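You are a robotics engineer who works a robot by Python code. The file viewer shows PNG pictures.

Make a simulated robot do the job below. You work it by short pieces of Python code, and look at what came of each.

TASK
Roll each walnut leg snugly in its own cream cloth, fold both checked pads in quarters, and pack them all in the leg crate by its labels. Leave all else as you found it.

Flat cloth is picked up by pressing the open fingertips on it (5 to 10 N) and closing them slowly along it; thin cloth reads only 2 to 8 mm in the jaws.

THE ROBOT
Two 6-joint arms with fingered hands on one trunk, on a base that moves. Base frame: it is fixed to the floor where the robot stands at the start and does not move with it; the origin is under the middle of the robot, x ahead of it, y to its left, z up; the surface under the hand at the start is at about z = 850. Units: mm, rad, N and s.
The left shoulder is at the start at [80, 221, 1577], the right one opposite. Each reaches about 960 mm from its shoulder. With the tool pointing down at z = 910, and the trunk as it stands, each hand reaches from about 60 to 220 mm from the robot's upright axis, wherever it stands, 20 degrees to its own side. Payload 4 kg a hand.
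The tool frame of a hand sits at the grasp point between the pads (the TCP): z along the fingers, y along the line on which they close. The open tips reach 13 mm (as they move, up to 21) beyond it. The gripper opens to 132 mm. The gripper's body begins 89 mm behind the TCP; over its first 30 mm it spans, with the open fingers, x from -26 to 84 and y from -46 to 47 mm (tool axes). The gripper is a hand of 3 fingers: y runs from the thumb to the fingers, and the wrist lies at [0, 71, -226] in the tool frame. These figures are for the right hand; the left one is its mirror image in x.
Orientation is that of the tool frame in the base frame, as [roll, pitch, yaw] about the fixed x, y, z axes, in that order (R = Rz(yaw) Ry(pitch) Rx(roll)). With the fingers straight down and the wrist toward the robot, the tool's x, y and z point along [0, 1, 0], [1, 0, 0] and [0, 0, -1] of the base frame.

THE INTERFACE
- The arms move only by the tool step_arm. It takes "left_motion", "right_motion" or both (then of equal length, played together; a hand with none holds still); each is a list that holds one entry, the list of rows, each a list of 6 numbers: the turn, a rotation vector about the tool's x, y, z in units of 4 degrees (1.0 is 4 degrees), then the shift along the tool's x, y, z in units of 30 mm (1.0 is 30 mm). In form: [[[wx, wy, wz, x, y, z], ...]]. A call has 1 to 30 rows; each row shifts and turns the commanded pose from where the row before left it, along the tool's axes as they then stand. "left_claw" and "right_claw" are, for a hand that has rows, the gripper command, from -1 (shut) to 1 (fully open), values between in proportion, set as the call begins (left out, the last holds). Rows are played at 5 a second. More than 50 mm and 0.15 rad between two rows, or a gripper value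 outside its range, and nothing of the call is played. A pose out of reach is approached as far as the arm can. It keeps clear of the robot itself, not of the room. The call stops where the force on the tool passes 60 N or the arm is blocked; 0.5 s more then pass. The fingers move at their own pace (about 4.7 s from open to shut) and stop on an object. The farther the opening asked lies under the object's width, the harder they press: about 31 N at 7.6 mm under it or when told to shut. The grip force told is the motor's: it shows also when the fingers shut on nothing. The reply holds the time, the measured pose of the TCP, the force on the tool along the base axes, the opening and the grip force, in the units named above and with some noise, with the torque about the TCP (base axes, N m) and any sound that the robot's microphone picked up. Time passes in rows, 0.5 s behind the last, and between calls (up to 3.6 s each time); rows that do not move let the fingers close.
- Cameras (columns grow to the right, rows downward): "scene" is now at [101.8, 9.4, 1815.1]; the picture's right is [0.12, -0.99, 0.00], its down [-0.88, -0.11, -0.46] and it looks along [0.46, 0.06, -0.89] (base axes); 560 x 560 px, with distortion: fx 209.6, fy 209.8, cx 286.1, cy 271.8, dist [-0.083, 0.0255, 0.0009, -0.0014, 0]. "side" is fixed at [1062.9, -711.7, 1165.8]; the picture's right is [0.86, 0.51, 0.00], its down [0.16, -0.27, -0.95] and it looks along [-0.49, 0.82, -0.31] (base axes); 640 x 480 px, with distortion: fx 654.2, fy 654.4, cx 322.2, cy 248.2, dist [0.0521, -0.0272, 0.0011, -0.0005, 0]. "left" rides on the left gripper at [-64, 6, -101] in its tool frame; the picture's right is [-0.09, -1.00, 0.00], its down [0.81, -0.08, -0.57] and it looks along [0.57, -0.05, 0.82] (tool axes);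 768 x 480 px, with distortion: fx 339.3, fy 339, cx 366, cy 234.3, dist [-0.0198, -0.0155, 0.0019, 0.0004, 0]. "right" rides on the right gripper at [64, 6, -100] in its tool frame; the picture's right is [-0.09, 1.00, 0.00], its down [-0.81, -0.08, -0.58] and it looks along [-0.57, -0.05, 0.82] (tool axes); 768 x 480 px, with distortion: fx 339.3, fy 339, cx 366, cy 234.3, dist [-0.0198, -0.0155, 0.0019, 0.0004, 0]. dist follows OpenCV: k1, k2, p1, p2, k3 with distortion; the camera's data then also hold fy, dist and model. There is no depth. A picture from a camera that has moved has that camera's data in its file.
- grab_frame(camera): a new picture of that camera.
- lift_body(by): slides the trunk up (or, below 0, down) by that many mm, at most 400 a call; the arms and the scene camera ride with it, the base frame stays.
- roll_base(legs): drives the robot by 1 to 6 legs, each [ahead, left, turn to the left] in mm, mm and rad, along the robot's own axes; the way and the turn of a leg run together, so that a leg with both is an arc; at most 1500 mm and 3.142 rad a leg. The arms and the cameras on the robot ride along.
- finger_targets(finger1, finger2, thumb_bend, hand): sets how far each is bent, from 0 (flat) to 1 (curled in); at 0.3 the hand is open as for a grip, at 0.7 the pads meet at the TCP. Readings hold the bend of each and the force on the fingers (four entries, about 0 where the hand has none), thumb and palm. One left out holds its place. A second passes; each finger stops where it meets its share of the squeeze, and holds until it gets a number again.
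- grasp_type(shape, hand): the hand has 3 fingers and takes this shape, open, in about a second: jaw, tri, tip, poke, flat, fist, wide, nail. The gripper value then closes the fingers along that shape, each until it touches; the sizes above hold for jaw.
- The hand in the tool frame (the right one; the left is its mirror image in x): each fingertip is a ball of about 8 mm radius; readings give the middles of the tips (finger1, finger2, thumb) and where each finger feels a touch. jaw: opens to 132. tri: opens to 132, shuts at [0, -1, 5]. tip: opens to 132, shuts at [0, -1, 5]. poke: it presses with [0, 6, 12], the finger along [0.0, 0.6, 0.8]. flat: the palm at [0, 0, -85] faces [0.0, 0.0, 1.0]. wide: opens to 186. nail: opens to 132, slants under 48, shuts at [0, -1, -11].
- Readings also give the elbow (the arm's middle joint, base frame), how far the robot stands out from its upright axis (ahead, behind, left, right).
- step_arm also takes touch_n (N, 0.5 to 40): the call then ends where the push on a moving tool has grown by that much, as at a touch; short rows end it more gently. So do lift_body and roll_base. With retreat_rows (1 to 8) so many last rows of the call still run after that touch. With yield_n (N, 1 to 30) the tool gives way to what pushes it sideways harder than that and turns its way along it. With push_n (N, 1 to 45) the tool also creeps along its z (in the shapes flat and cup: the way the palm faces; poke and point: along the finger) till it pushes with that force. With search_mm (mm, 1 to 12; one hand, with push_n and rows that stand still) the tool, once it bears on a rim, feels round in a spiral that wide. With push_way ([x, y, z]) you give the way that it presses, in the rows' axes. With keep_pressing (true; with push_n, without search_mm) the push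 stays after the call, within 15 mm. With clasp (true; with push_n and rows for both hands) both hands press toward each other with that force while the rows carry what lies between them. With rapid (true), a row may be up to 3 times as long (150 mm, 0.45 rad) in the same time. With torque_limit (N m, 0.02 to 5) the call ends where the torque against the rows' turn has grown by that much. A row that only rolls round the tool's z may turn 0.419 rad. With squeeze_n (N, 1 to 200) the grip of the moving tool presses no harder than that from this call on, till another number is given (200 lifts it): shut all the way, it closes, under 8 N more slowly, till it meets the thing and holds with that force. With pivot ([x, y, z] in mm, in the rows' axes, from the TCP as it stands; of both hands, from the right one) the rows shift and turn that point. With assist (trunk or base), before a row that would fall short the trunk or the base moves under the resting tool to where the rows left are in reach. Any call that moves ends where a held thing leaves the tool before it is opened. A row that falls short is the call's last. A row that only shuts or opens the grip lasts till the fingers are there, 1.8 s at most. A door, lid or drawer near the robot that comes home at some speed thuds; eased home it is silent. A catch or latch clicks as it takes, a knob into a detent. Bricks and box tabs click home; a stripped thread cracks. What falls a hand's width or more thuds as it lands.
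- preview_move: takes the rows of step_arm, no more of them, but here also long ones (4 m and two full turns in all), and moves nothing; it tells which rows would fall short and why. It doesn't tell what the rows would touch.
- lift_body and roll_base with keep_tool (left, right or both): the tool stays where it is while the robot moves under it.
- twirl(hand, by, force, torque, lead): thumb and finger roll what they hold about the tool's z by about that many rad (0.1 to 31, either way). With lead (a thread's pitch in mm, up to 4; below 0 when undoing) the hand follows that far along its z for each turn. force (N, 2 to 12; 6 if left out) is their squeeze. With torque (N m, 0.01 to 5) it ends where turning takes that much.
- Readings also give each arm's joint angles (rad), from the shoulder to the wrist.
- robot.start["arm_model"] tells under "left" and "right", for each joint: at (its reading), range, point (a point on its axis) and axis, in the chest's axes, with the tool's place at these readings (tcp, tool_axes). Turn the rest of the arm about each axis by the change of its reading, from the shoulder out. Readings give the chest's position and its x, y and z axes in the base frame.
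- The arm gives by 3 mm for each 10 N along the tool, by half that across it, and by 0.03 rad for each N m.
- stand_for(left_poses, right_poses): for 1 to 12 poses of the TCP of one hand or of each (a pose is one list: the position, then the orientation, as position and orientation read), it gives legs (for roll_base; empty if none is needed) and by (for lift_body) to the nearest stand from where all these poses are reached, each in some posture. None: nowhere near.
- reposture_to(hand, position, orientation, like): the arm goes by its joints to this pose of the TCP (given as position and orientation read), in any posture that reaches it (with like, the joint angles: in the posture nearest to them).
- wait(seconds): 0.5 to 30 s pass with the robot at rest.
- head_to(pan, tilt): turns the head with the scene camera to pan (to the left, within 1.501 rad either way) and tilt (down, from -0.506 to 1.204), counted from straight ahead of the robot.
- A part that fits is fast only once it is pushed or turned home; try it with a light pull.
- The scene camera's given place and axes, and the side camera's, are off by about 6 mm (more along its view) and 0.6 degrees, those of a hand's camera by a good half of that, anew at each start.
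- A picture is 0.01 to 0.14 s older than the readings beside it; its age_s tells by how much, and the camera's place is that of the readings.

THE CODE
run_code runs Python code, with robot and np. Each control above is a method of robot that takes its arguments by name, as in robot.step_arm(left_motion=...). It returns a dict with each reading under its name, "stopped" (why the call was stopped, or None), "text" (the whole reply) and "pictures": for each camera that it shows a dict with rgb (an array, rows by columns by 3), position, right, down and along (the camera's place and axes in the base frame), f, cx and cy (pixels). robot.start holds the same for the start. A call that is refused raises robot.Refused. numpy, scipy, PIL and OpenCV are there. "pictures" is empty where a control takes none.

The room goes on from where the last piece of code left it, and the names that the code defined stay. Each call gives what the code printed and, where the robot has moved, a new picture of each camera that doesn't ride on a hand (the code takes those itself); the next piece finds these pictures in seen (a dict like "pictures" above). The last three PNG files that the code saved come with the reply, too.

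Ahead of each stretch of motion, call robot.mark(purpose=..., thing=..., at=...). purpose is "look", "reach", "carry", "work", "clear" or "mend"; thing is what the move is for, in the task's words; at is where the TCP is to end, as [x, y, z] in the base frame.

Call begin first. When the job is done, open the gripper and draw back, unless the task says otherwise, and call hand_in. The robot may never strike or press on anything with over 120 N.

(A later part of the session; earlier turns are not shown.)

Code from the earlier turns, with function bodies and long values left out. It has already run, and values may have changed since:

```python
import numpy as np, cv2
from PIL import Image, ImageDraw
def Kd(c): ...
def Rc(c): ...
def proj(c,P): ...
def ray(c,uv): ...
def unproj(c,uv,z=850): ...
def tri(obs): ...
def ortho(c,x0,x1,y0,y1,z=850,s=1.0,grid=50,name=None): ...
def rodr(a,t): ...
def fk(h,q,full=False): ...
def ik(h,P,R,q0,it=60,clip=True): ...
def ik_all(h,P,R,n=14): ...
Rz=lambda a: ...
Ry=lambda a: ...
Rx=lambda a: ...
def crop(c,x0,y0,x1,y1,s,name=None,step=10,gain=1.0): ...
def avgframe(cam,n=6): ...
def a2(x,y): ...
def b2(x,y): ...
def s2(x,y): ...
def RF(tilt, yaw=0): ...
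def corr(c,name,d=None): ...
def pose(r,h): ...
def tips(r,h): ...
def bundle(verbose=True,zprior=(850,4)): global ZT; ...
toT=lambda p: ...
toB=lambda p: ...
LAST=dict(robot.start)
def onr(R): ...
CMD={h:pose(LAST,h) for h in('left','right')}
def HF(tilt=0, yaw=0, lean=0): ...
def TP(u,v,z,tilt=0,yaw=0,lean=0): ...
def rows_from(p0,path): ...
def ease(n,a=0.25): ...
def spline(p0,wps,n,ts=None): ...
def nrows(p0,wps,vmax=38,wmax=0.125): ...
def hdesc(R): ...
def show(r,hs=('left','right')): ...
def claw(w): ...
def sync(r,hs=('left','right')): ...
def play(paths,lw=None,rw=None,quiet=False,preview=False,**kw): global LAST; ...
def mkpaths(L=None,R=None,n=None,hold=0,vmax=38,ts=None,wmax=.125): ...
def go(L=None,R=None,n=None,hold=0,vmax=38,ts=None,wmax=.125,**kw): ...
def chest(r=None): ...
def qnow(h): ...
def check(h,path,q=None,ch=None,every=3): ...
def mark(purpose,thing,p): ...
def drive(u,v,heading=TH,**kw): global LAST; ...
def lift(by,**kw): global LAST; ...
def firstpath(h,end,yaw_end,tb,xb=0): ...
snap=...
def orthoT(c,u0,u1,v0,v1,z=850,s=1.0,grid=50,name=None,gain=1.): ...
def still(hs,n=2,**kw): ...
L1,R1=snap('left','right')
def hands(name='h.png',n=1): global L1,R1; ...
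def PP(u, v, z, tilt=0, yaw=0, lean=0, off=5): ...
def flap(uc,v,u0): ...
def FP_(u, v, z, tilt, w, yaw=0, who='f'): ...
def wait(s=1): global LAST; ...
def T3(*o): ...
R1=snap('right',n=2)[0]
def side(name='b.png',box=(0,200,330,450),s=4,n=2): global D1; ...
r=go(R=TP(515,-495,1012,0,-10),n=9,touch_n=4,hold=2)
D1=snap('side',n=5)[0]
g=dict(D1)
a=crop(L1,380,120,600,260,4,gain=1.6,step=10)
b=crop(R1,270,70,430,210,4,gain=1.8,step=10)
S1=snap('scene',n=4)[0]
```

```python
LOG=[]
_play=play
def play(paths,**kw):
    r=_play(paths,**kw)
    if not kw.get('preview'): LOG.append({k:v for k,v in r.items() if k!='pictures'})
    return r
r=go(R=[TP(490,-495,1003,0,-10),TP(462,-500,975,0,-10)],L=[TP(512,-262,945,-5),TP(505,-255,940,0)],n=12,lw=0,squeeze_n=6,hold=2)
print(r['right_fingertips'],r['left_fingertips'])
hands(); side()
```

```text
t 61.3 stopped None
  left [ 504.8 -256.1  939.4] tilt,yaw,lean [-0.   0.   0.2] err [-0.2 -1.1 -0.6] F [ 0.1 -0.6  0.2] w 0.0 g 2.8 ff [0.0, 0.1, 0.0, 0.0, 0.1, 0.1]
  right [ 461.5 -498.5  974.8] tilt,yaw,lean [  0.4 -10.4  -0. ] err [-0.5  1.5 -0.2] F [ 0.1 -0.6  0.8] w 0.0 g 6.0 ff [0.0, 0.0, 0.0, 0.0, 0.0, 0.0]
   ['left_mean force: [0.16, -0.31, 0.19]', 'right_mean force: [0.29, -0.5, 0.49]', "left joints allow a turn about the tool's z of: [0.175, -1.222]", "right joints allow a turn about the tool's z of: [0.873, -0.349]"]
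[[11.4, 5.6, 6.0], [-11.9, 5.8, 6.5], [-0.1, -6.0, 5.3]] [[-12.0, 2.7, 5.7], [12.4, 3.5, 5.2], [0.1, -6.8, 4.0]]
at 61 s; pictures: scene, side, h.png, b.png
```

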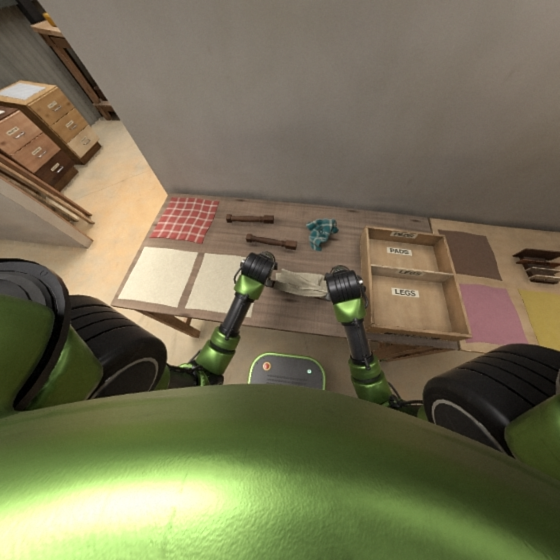

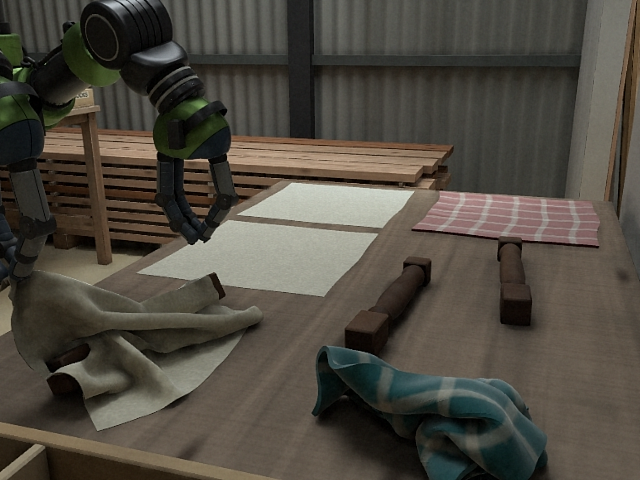

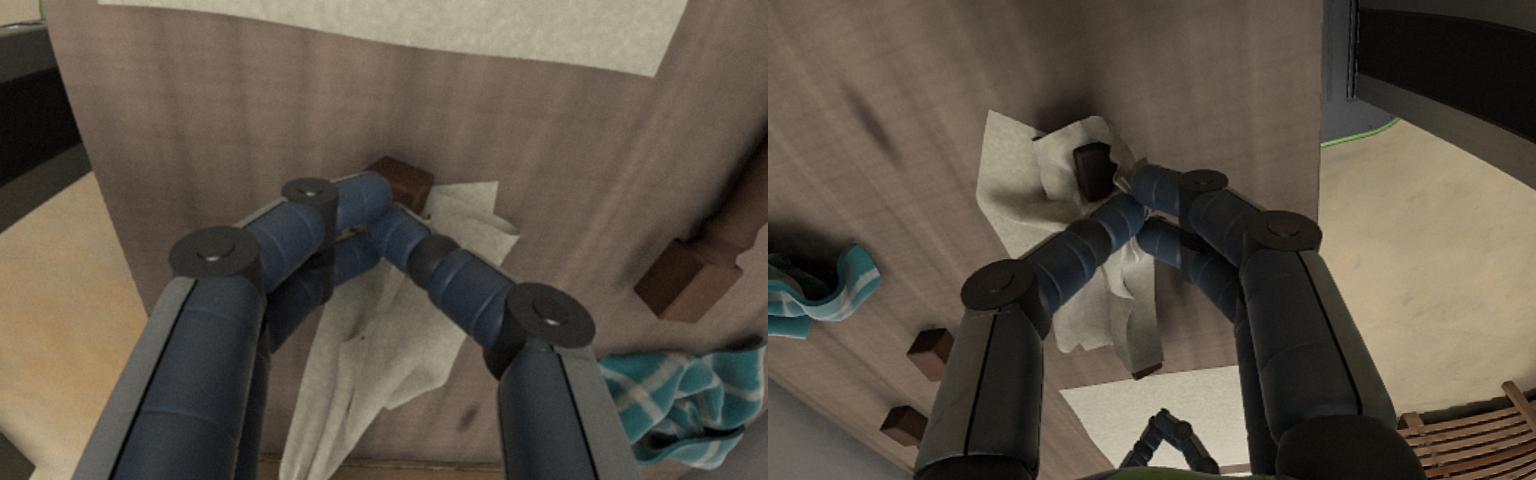

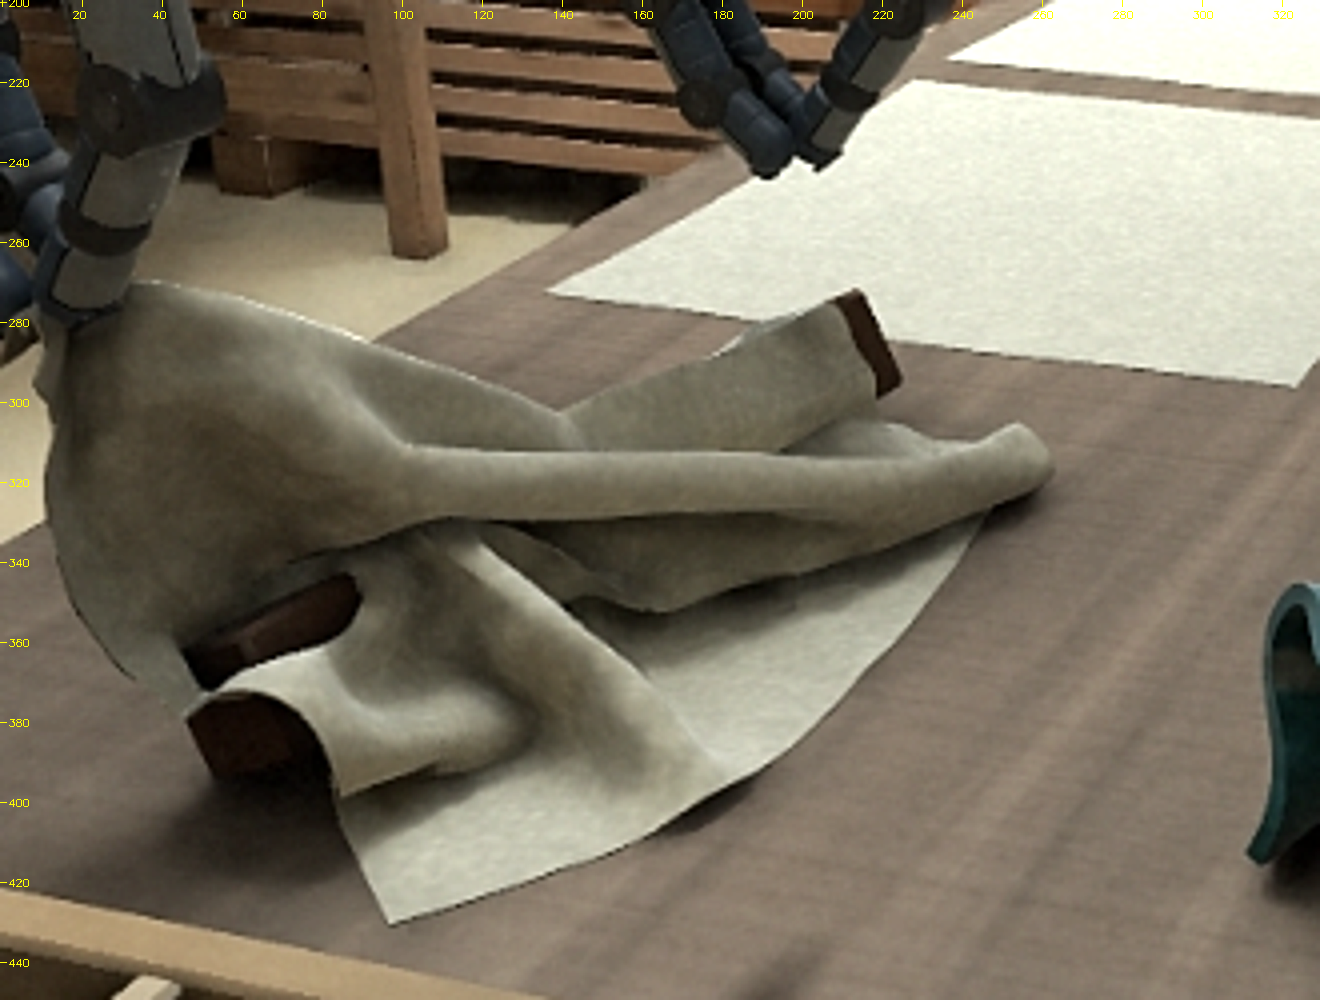

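```python
print(T3((L1,(434,175)),(D1,(225,295))))
print(toT(unproj(L1,[(389,156)],850)), toT(unproj(D1,[(214,272),(208.5,275.5)],887)),toT(unproj(D1,[(225,295),(218.5,299)],860)))
print(T3((R1,(1160-768,364)),(L1,(389,156))))
print('right end',toT(unproj(D1,[(53,395)],850)),toT(unproj(D1,[(60,359)],889)))
a=crop(L1,330,130,480,240,5,gain=1.7,step=10);b=crop(R1,330,320,480,430,5,gain=1.7,step=10)
Image.fromarray(np.hstack([a,b])).save('a.png')
```

```text
(array([ 541.2, -266.5,  864.2]), array([1., 1.]))
[[ 517.54 -263.04  850.  ]] [[ 520.82 -254.37  887.  ]
 [ 520.04 -267.16  887.  ]] [[ 535.57 -257.85  860.  ]
 [ 533.69 -271.51  860.  ]]
(array([ 510. , -254.1,  871.1]), array([5.2, 5.2]))
right end [[ 480.19 -496.69  850.  ]] [[ 494.55 -497.8   889.  ]]
at 61 s; pictures: a.png
```

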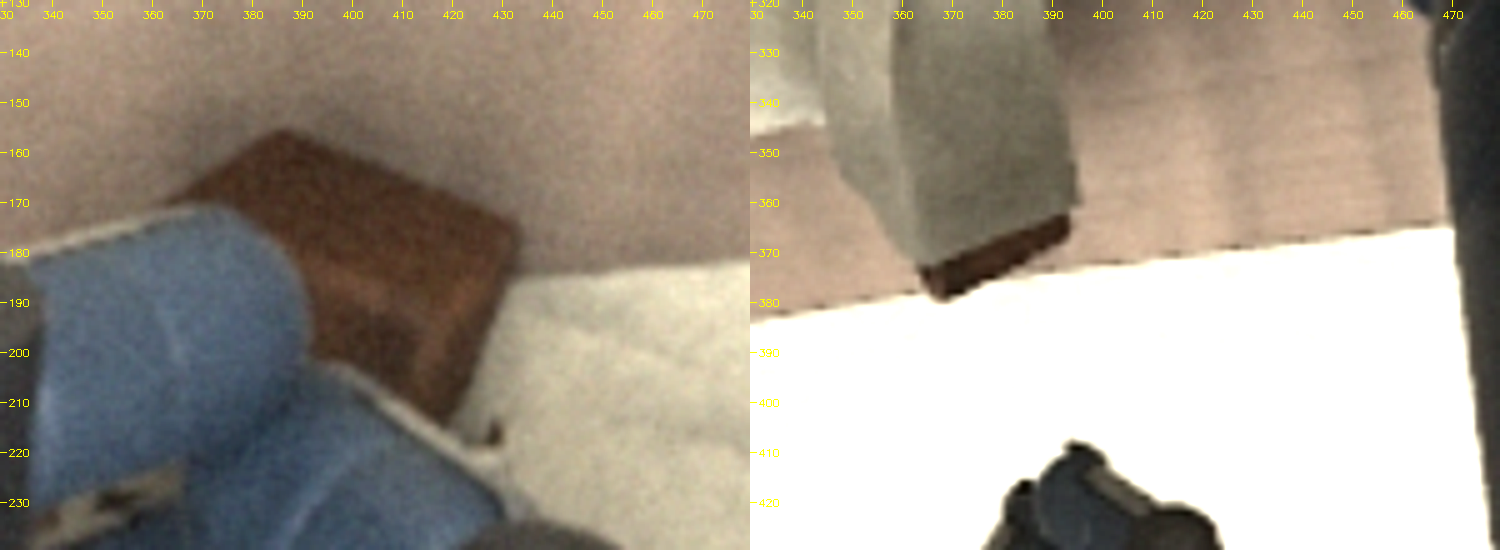

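```python
mark('mend','walnut leg',TP(536,-257.5,897))
r=go(L=[TP(530,-257,925),TP(536,-257.5,900)],lw=30,n=7)
r=still(['left'],8,push_n=9,keep_pressing=True)
print(toT(tips(r,'left')))
hands(); side()
```

```text
t 63.1 stopped None
  left [ 535.4 -258.5  900.5] tilt,yaw,lean [ 0.3  0.  -0.2] err [-0.6 -1.   0.5] F [-0.5  0.3  2.1] w 29.6 g 0.1 ff [0.1, 2.5, 0.0, 0.0, 0.1, 0.0]
   ['left_touch: [-, [16.4, 22.6, 14.0], -]', "left joints allow a turn about the tool's z of: [0.175, -1.396]"]
t 64.9 stopped None
  left [ 536.  -258.7  899.7] tilt,yaw,lean [ 0.2 -0.1 -0.5] err [-0.  -1.2 -0.3] F [-0.4  1.6  8.7] w 29.6 g 0.0 ff [0.0, 8.5, 0.0, 0.0, 0.0, 0.1]
   ['left_mean force: [-1.13, 1.05, 7.63]', 'left_still pressing with: 9', 'left_touch: [-, [14.8, 20.1, 14.8], -]', 'right_mean force: [0.3, -0.39, 0.62]', "left joints allow a turn about the tool's z of: [0.175, -1.396]"]
[[ 512.78 -246.45  894.81]
 [ 512.95 -271.06  894.43]
 [ 559.96 -259.1   895.99]]
at 65 s; pictures: scene, side, h.png, b.png
```

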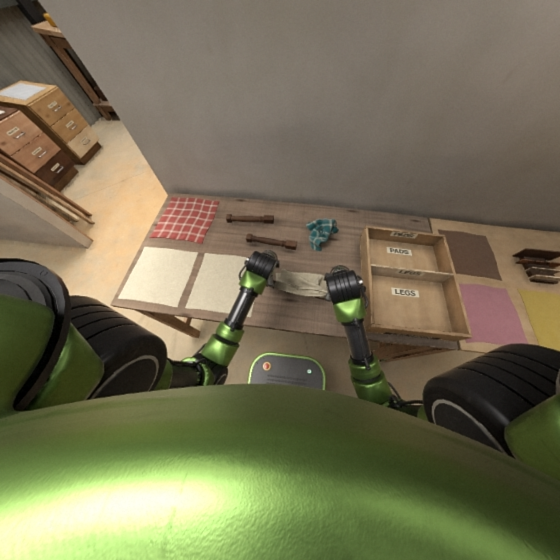

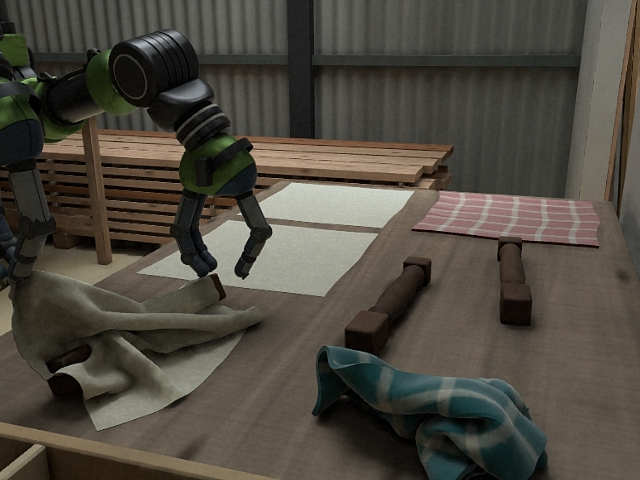

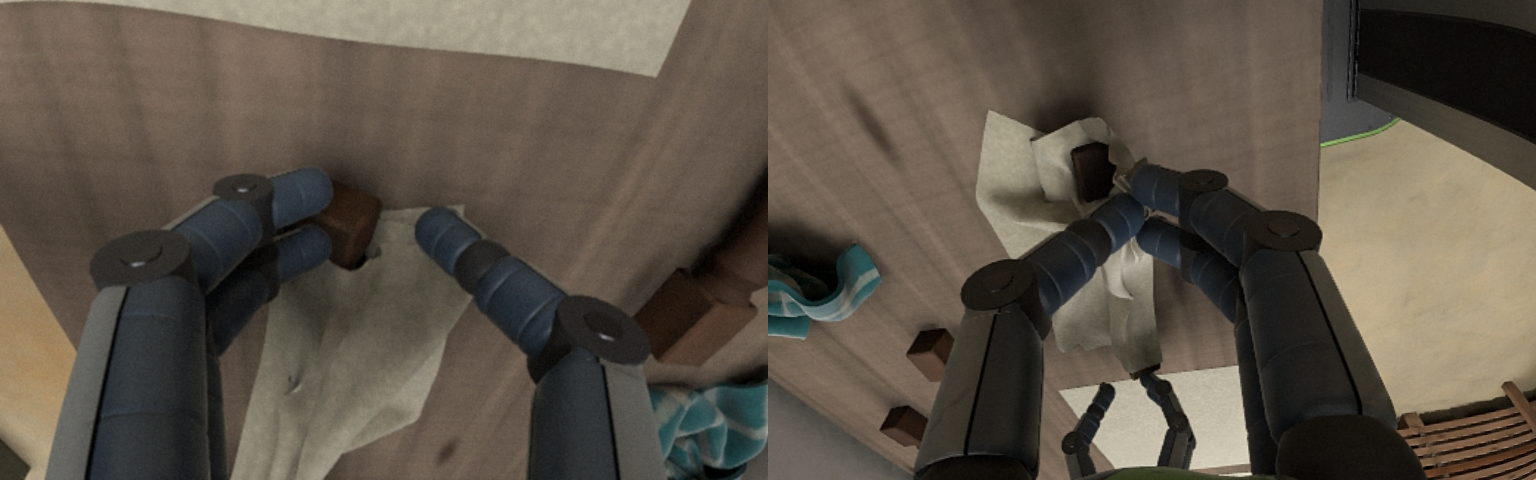

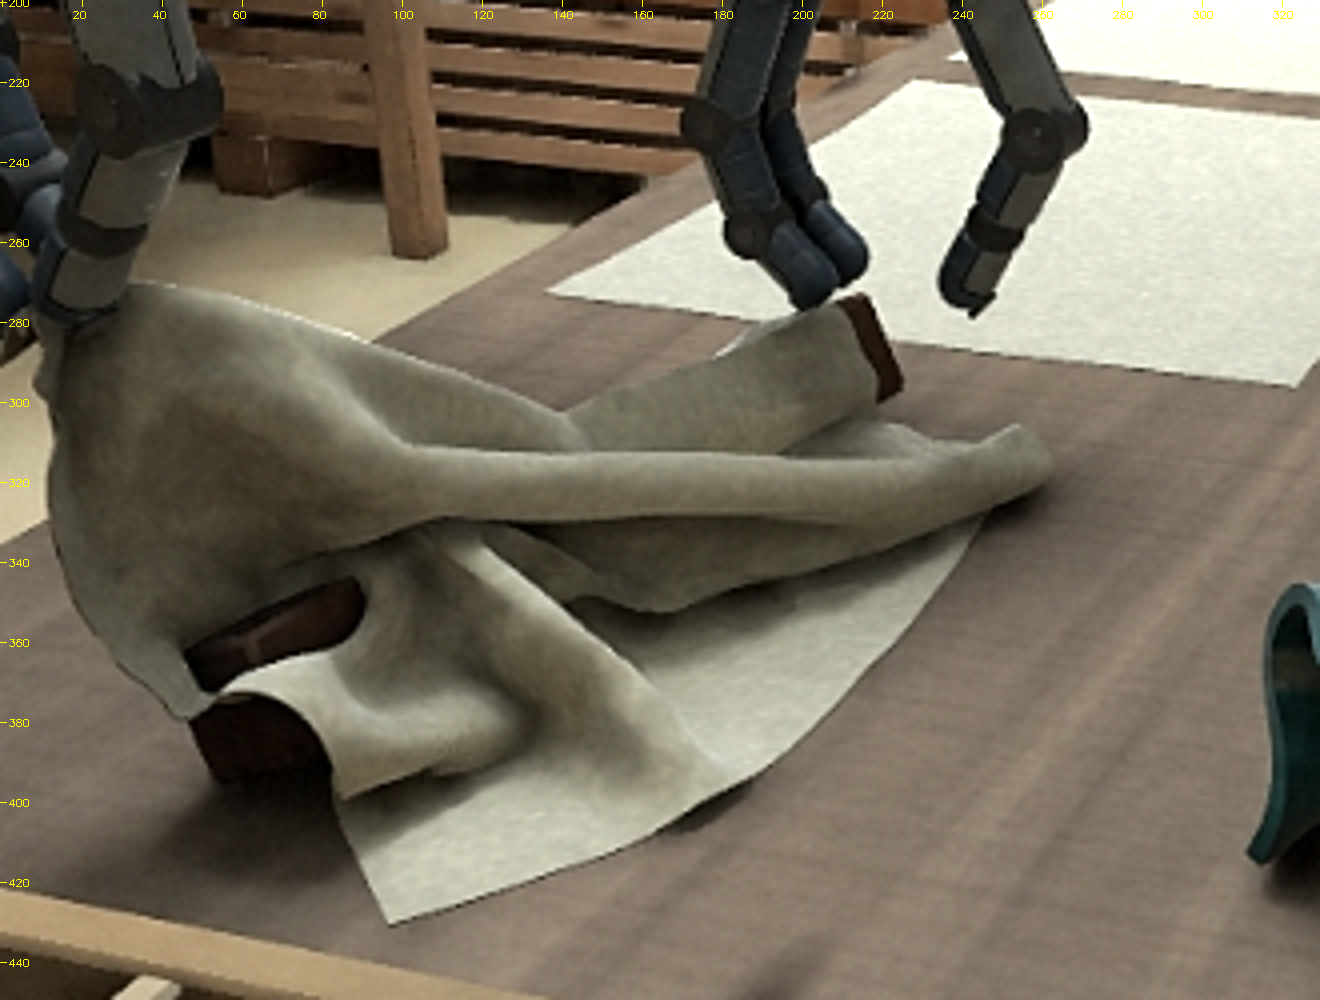

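```python
mark('mend','cream cloth',TP(487,-600,965))
r=go(R=[TP(478,-540,972,0,-14),TP(485,-575,960,0,-18),TP(487,-600,965,0,-20)],n=14,touch_n=5,hold=1)
show(r); print(r['right_fingertips'])
hands(); side()
```

```text
t 70.4 stopped None
  right [ 485.1 -598.2  965.2] tilt,yaw,lean [  0.2 -19.9  -0.1] err [-1.9  1.8  0.2] F [-0.1 -0.1  0. ] w 0.0 g 3.0 ff [0.1, 0.0, 0.0, 0.0, 0.0, 0.1]
   ['left_still pressing with: 9', 'left_touch: [-, [15.6, 23.3, 13.9], -]', "right joints allow a turn about the tool's z of: [1.047, -0.175]"]
t 70.4 stopped None
  left [ 535.1 -258.9  896.7] tilt,yaw,lean [ 0.1 -0.1 -0.4] err [-0.9 -1.4 -3.3] F [-2.5  1.2  8.6] w 29.9 g 0.2 ff [0.1, 9.2, 0.1, 0.0, 0.1, 0.0]
  right [ 485.1 -598.2  965.2] tilt,yaw,lean [  0.2 -19.9  -0.1] err [-1.9  1.8  0.2] F [-0.1 -0.1  0. ] w 0.0 g 3.0 ff [0.1, 0.0, 0.0, 0.0, 0.0, 0.1]
   ['left_still pressing with: 9', 'left_touch: [-, [15.6, 23.3, 13.9], -]', "right joints allow a turn about the tool's z of: [1.047, -0.175]"]
[[11.6, 3.8, 5.2], [-12.2, 3.5, 5.3], [0.3, -4.6, 4.4]]
at 71 s; pictures: scene, side, h.png, b.png
```

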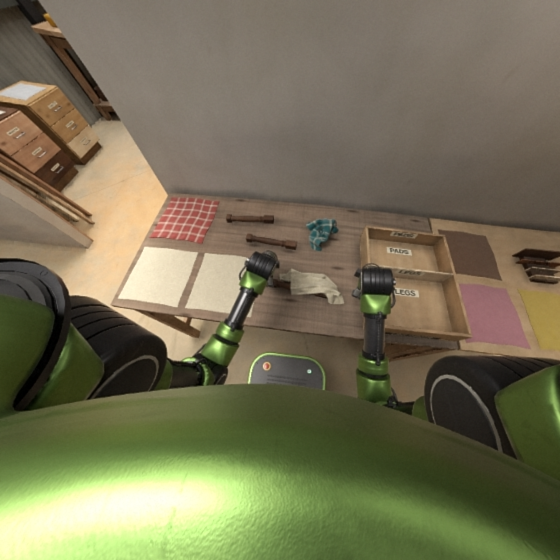

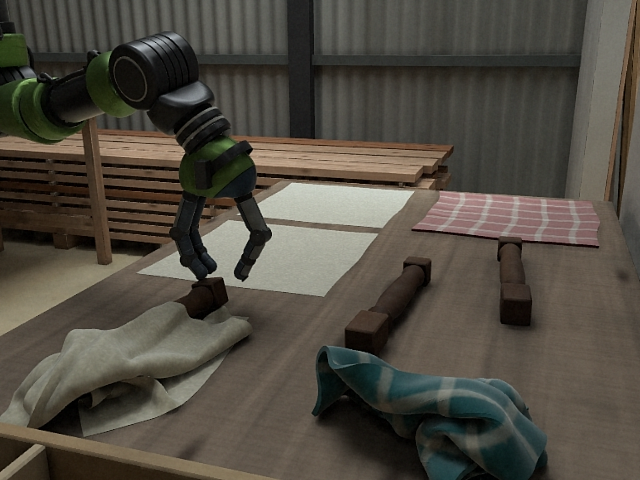

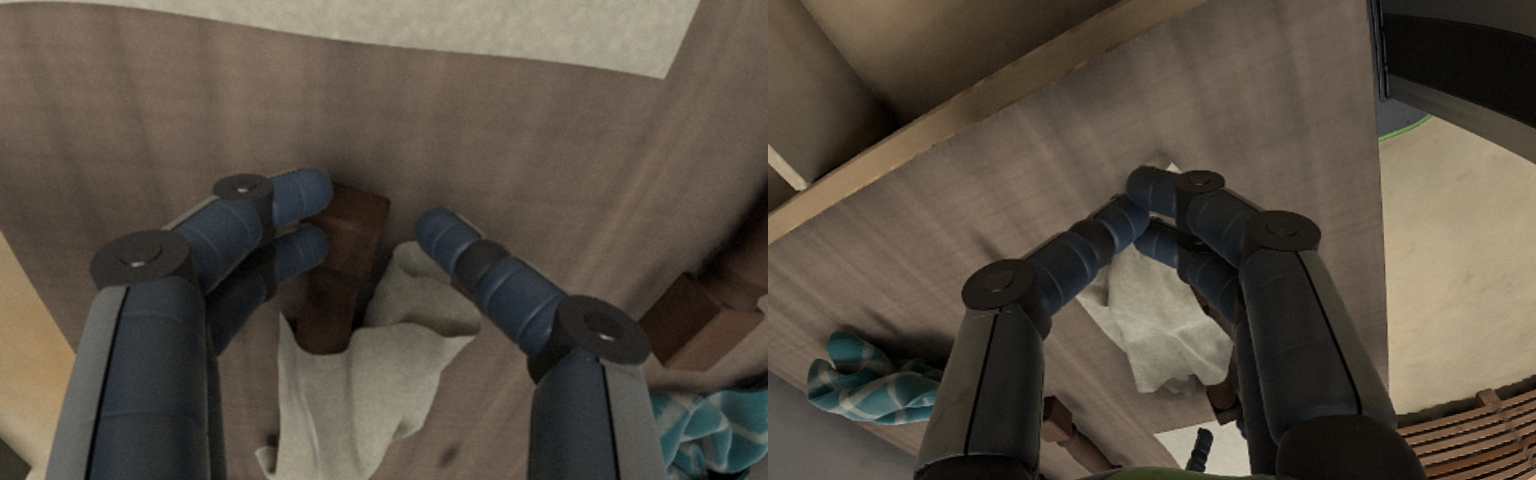

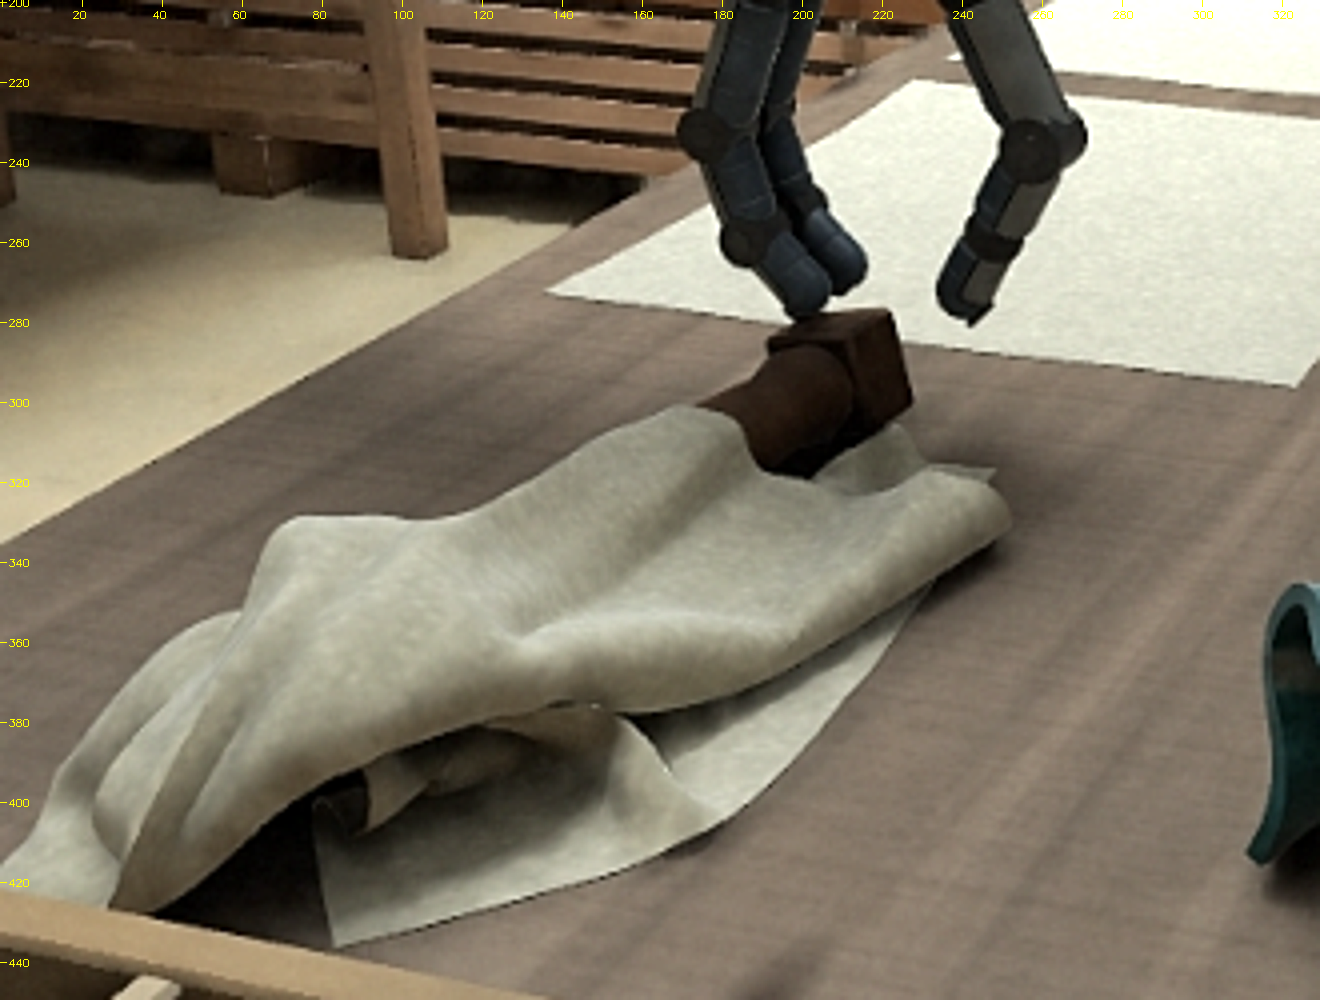

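```python
hands(n=3); D1=snap('side',n=4)[0]; S1=snap('scene',n=4)[0]
a=orthoT(S1,380,680,-620,-200,z=860,s=2.5,grid=20,gain=1.2)
Image.fromarray(a).save('c.png')
g=dict(D1); g['rgb']=(255*(D1['rgb']/255.)**.55).astype(np.uint8)
crop(g,0,270,270,445,5.5,'b.png',step=10)
a=crop(L1,230,160,520,480,2.6,gain=1.6,step=20);b=crop(R1,280,130,520,450,2.6,gain=1.3,step=20)
Image.fromarray(np.hstack([a,b])).save('a.png')
```

```text
at 74 s; pictures: c.png, b.png, a.png
```

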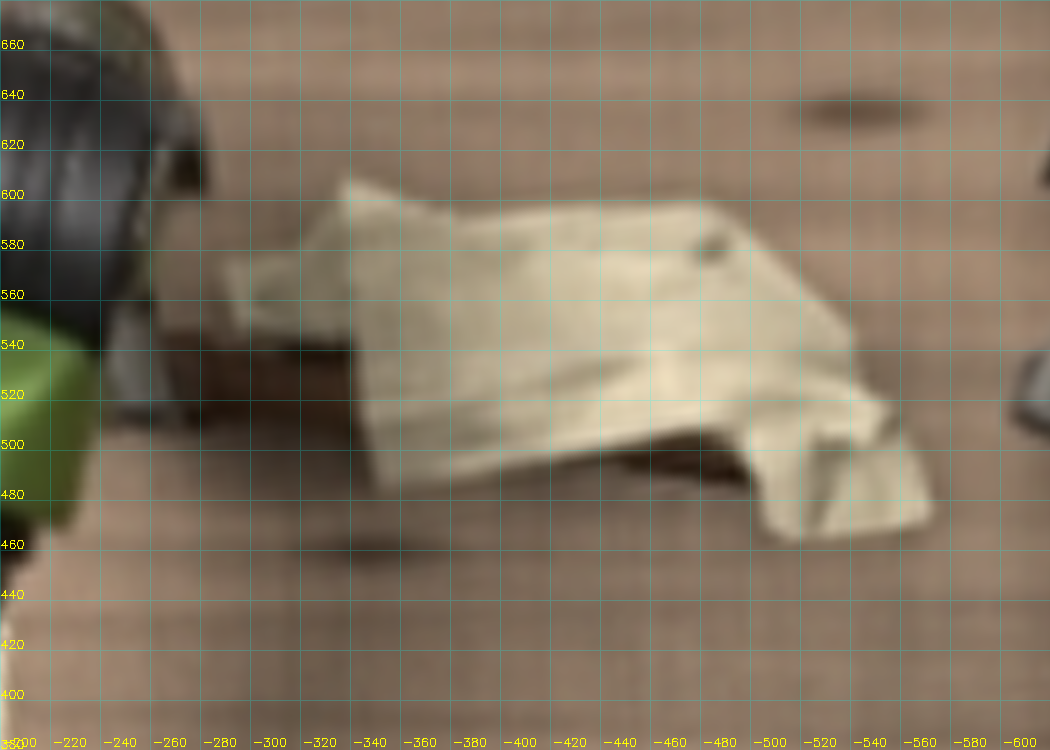

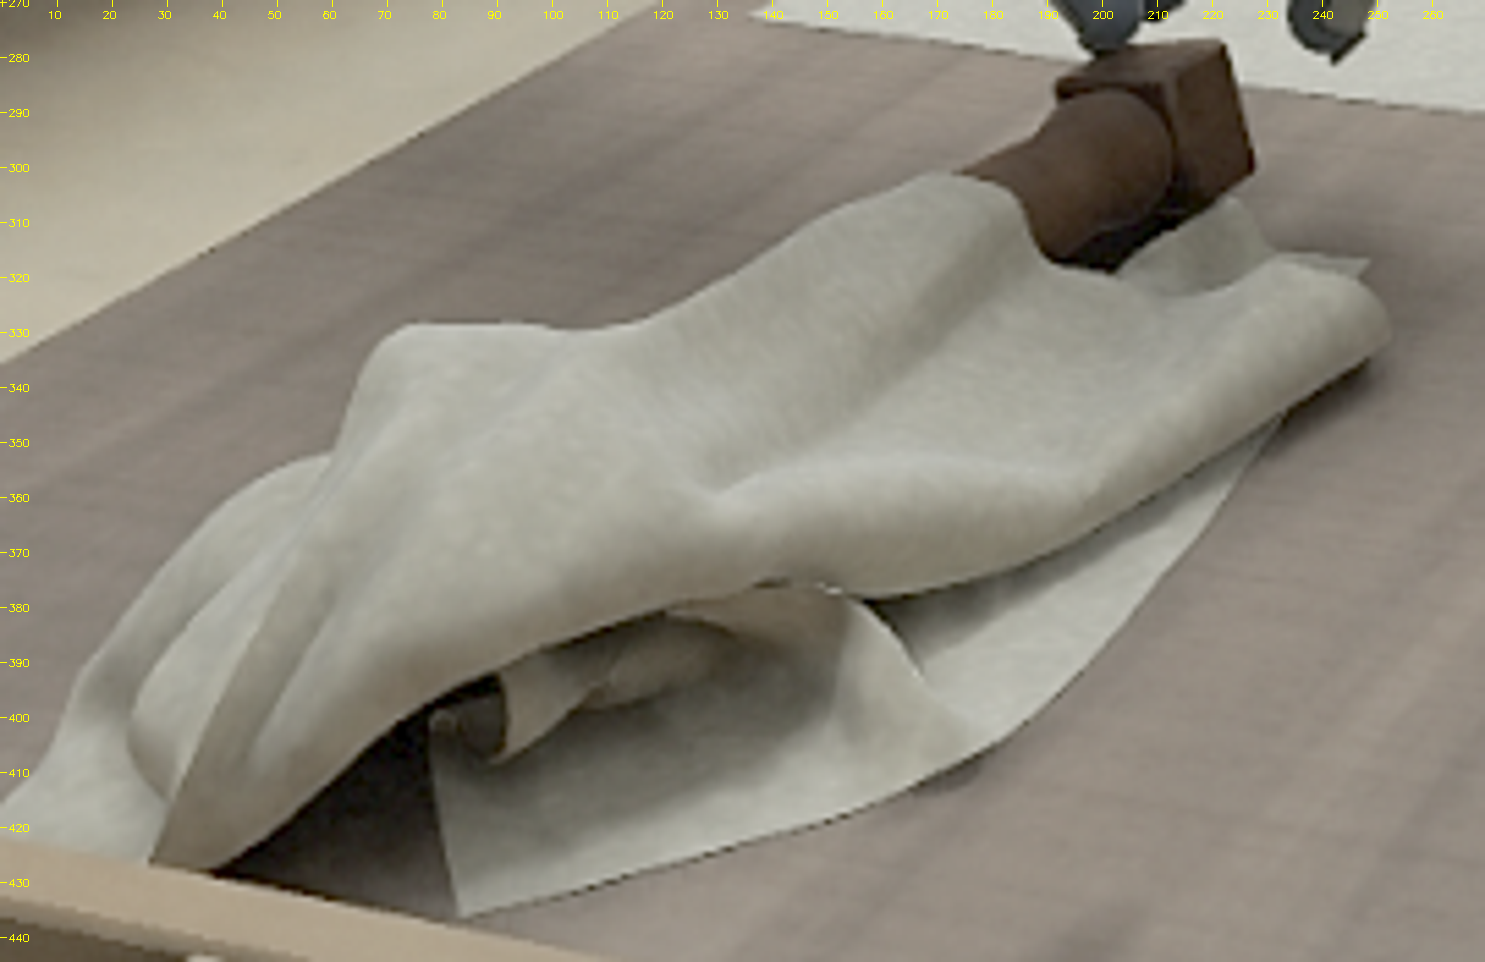

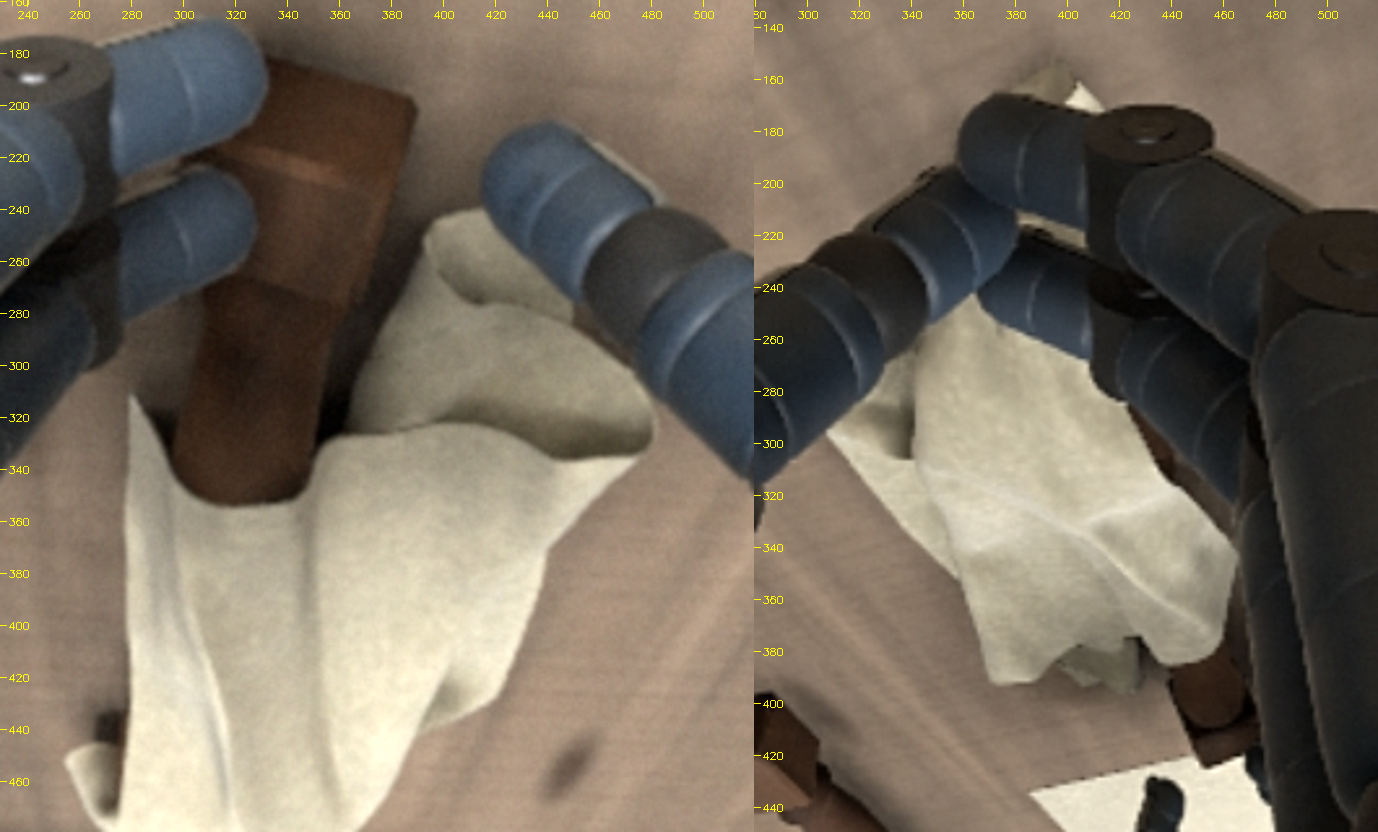

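```python
print(toT(unproj(L1,[(395,247),(365,322)],868)),toT(unproj(L1,[(297,335),(350,335),(308,280),(355,290)],868)))
sync(LAST,['left'])
mark('mend','walnut leg',TP(520,-311,871))
r=go(L=[TP(533,-262,912,3),TP(523,-295,915,8,-4),TP(519,-311,900,10,-6),TP(519,-311,873,10,-6)],lw=40,n=11)
print(toT(tips(r,'left')))
hands(); side()
```

```text
[[ 549.9  -286.48  868.  ]
 [ 541.   -339.45  868.  ]] [[ 503.49 -354.13  868.  ]
 [ 533.54 -351.29  868.  ]
 [ 509.85 -310.94  868.  ]
 [ 533.63 -315.63  868.  ]]
t 76.5 stopped None
  left [ 519.4 -311.1  869.7] tilt,yaw,lean [10.  -5.8  0.3] err [ 0.4 -0.1 -3.3] F [-1.2  0.8  0.8] w 39.3 g 0.0 ff [0.1, 1.6, 0.0, 0.0, 0.1, 0.1]
   ['left_touch: [-, [13.7, 27.1, 14.8], -]', "left joints allow a turn about the tool's z of: [0.175, -1.745]"]
[[ 494.27 -296.2   859.81]
 [ 491.02 -320.29  858.43]
 [ 548.36 -314.01  870.88]]
at 77 s; pictures: scene, side, h.png, b.png
```

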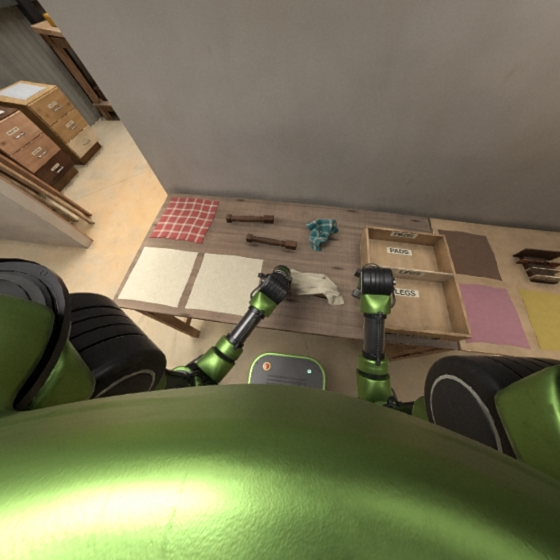

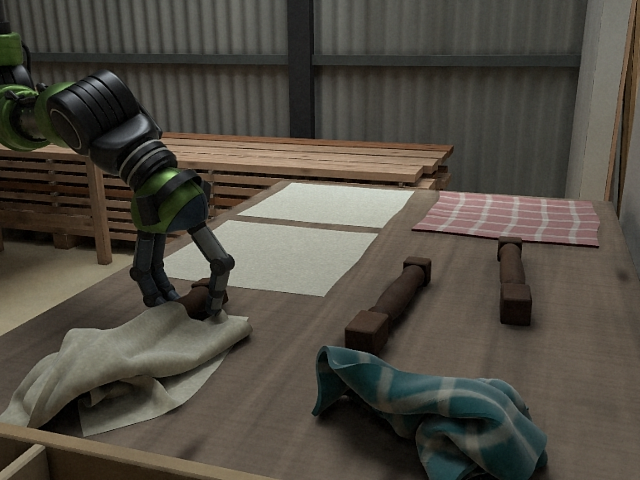

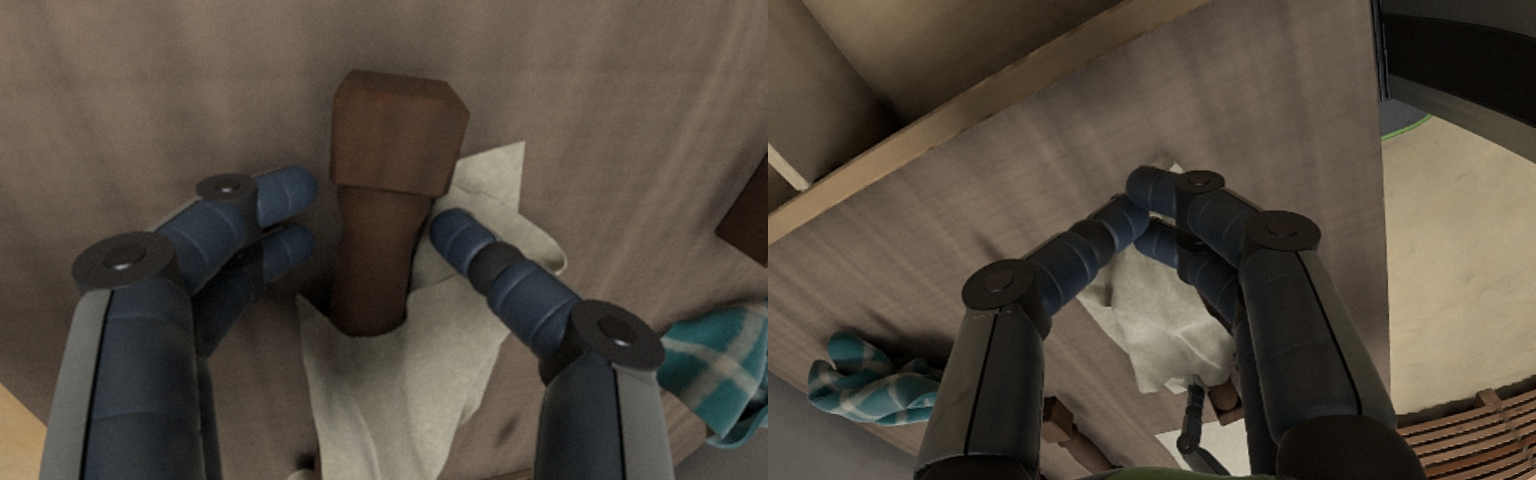

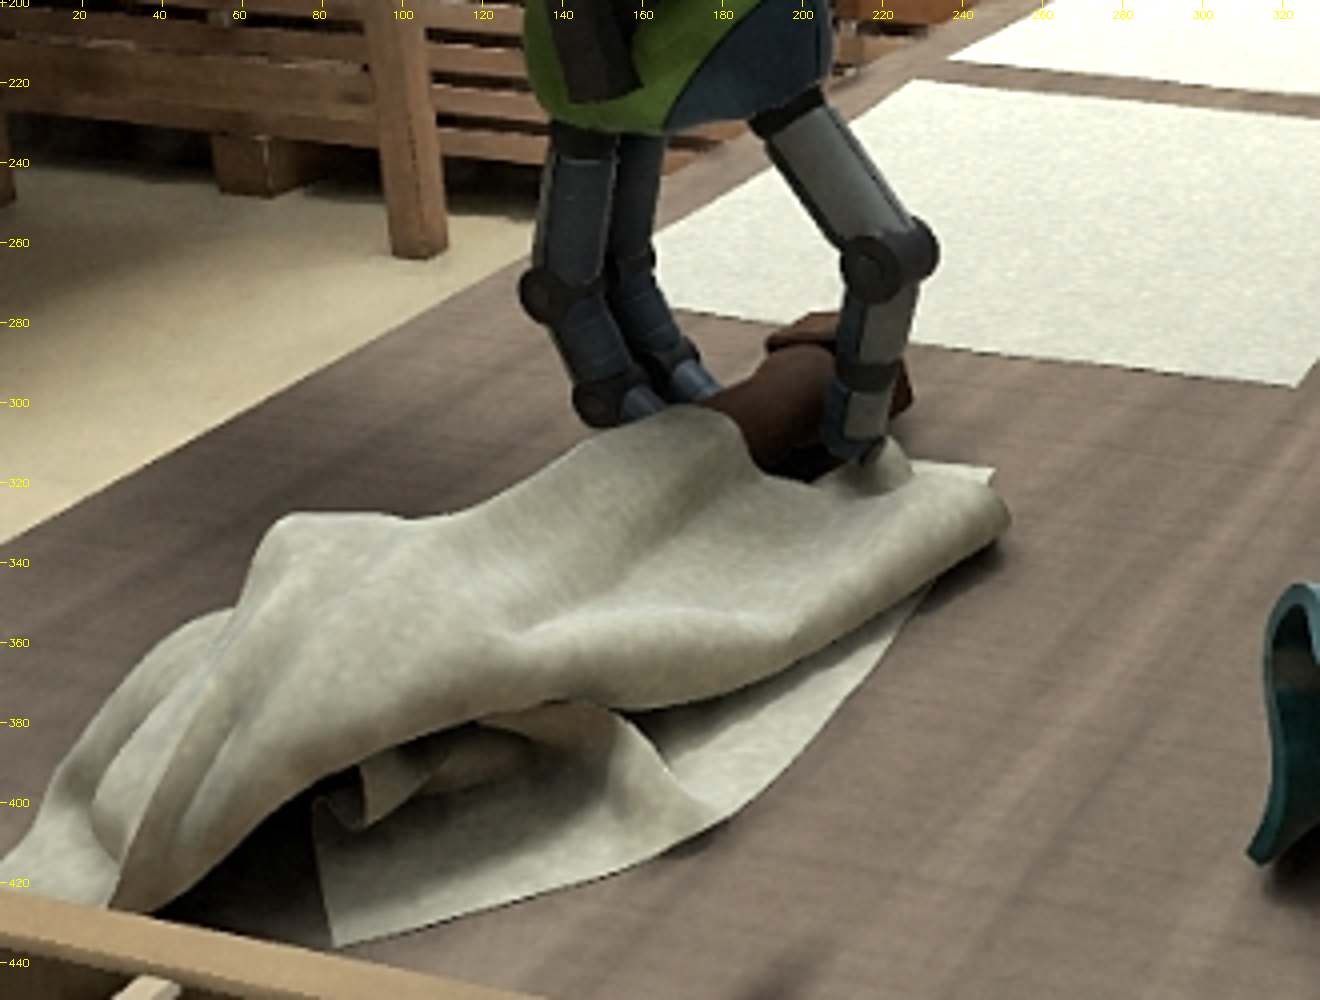

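```python
CMD['left']=pose(LAST,'left')
r=go(L=TP(520,-311,872,10,-6),n=4,lw=0,squeeze_n=25)
mark('mend','cream cloth',TP(490,-550,900))
r=go(R=[TP(488,-565,940,0,-18),TP(490,-552,915,0,-15)],rw=30,n=6)
hands(); 
crop(R1,150,60,600,420,2.6,'a.png',gain=1.3,step=20)
orthoT(R1,430,600,-600,-450,z=856,s=5,grid=20,name='b.png');
```

```text
t 80.4 stopped None
  left [ 520.3 -311.   870.6] tilt,yaw,lean [10.1 -5.8  0.3] err [ 0.3  0.  -1.4] F [-0.3  0.4 -0.4] w 14.0 g 25.6 ff [0.2, 0.7, 0.0, 0.1, 0.0, 0.0]
   ['left_touch: [-, [12.3, 19.3, -20.6], -]', "left joints allow a turn about the tool's z of: [0.175, -1.745]"]
t 83.0 stopped None
  right [ 489.  -550.8  914.7] tilt,yaw,lean [  0.3 -14.9  -0.3] err [-1.   1.2 -0.3] F [ 0.5 -0.6  0.1] w 30.4 g 0.0 ff [0.1, 0.0, 0.0, 0.0, 0.1, 0.0]
   ['left_touch: [-, [12.2, 17.4, -19.7], [-0.3, -6.0, -20.0]]', "right joints allow a turn about the tool's z of: [1.222, -0.175]"]
at 83 s; pictures: scene, side, h.png, a.png, b.png
```

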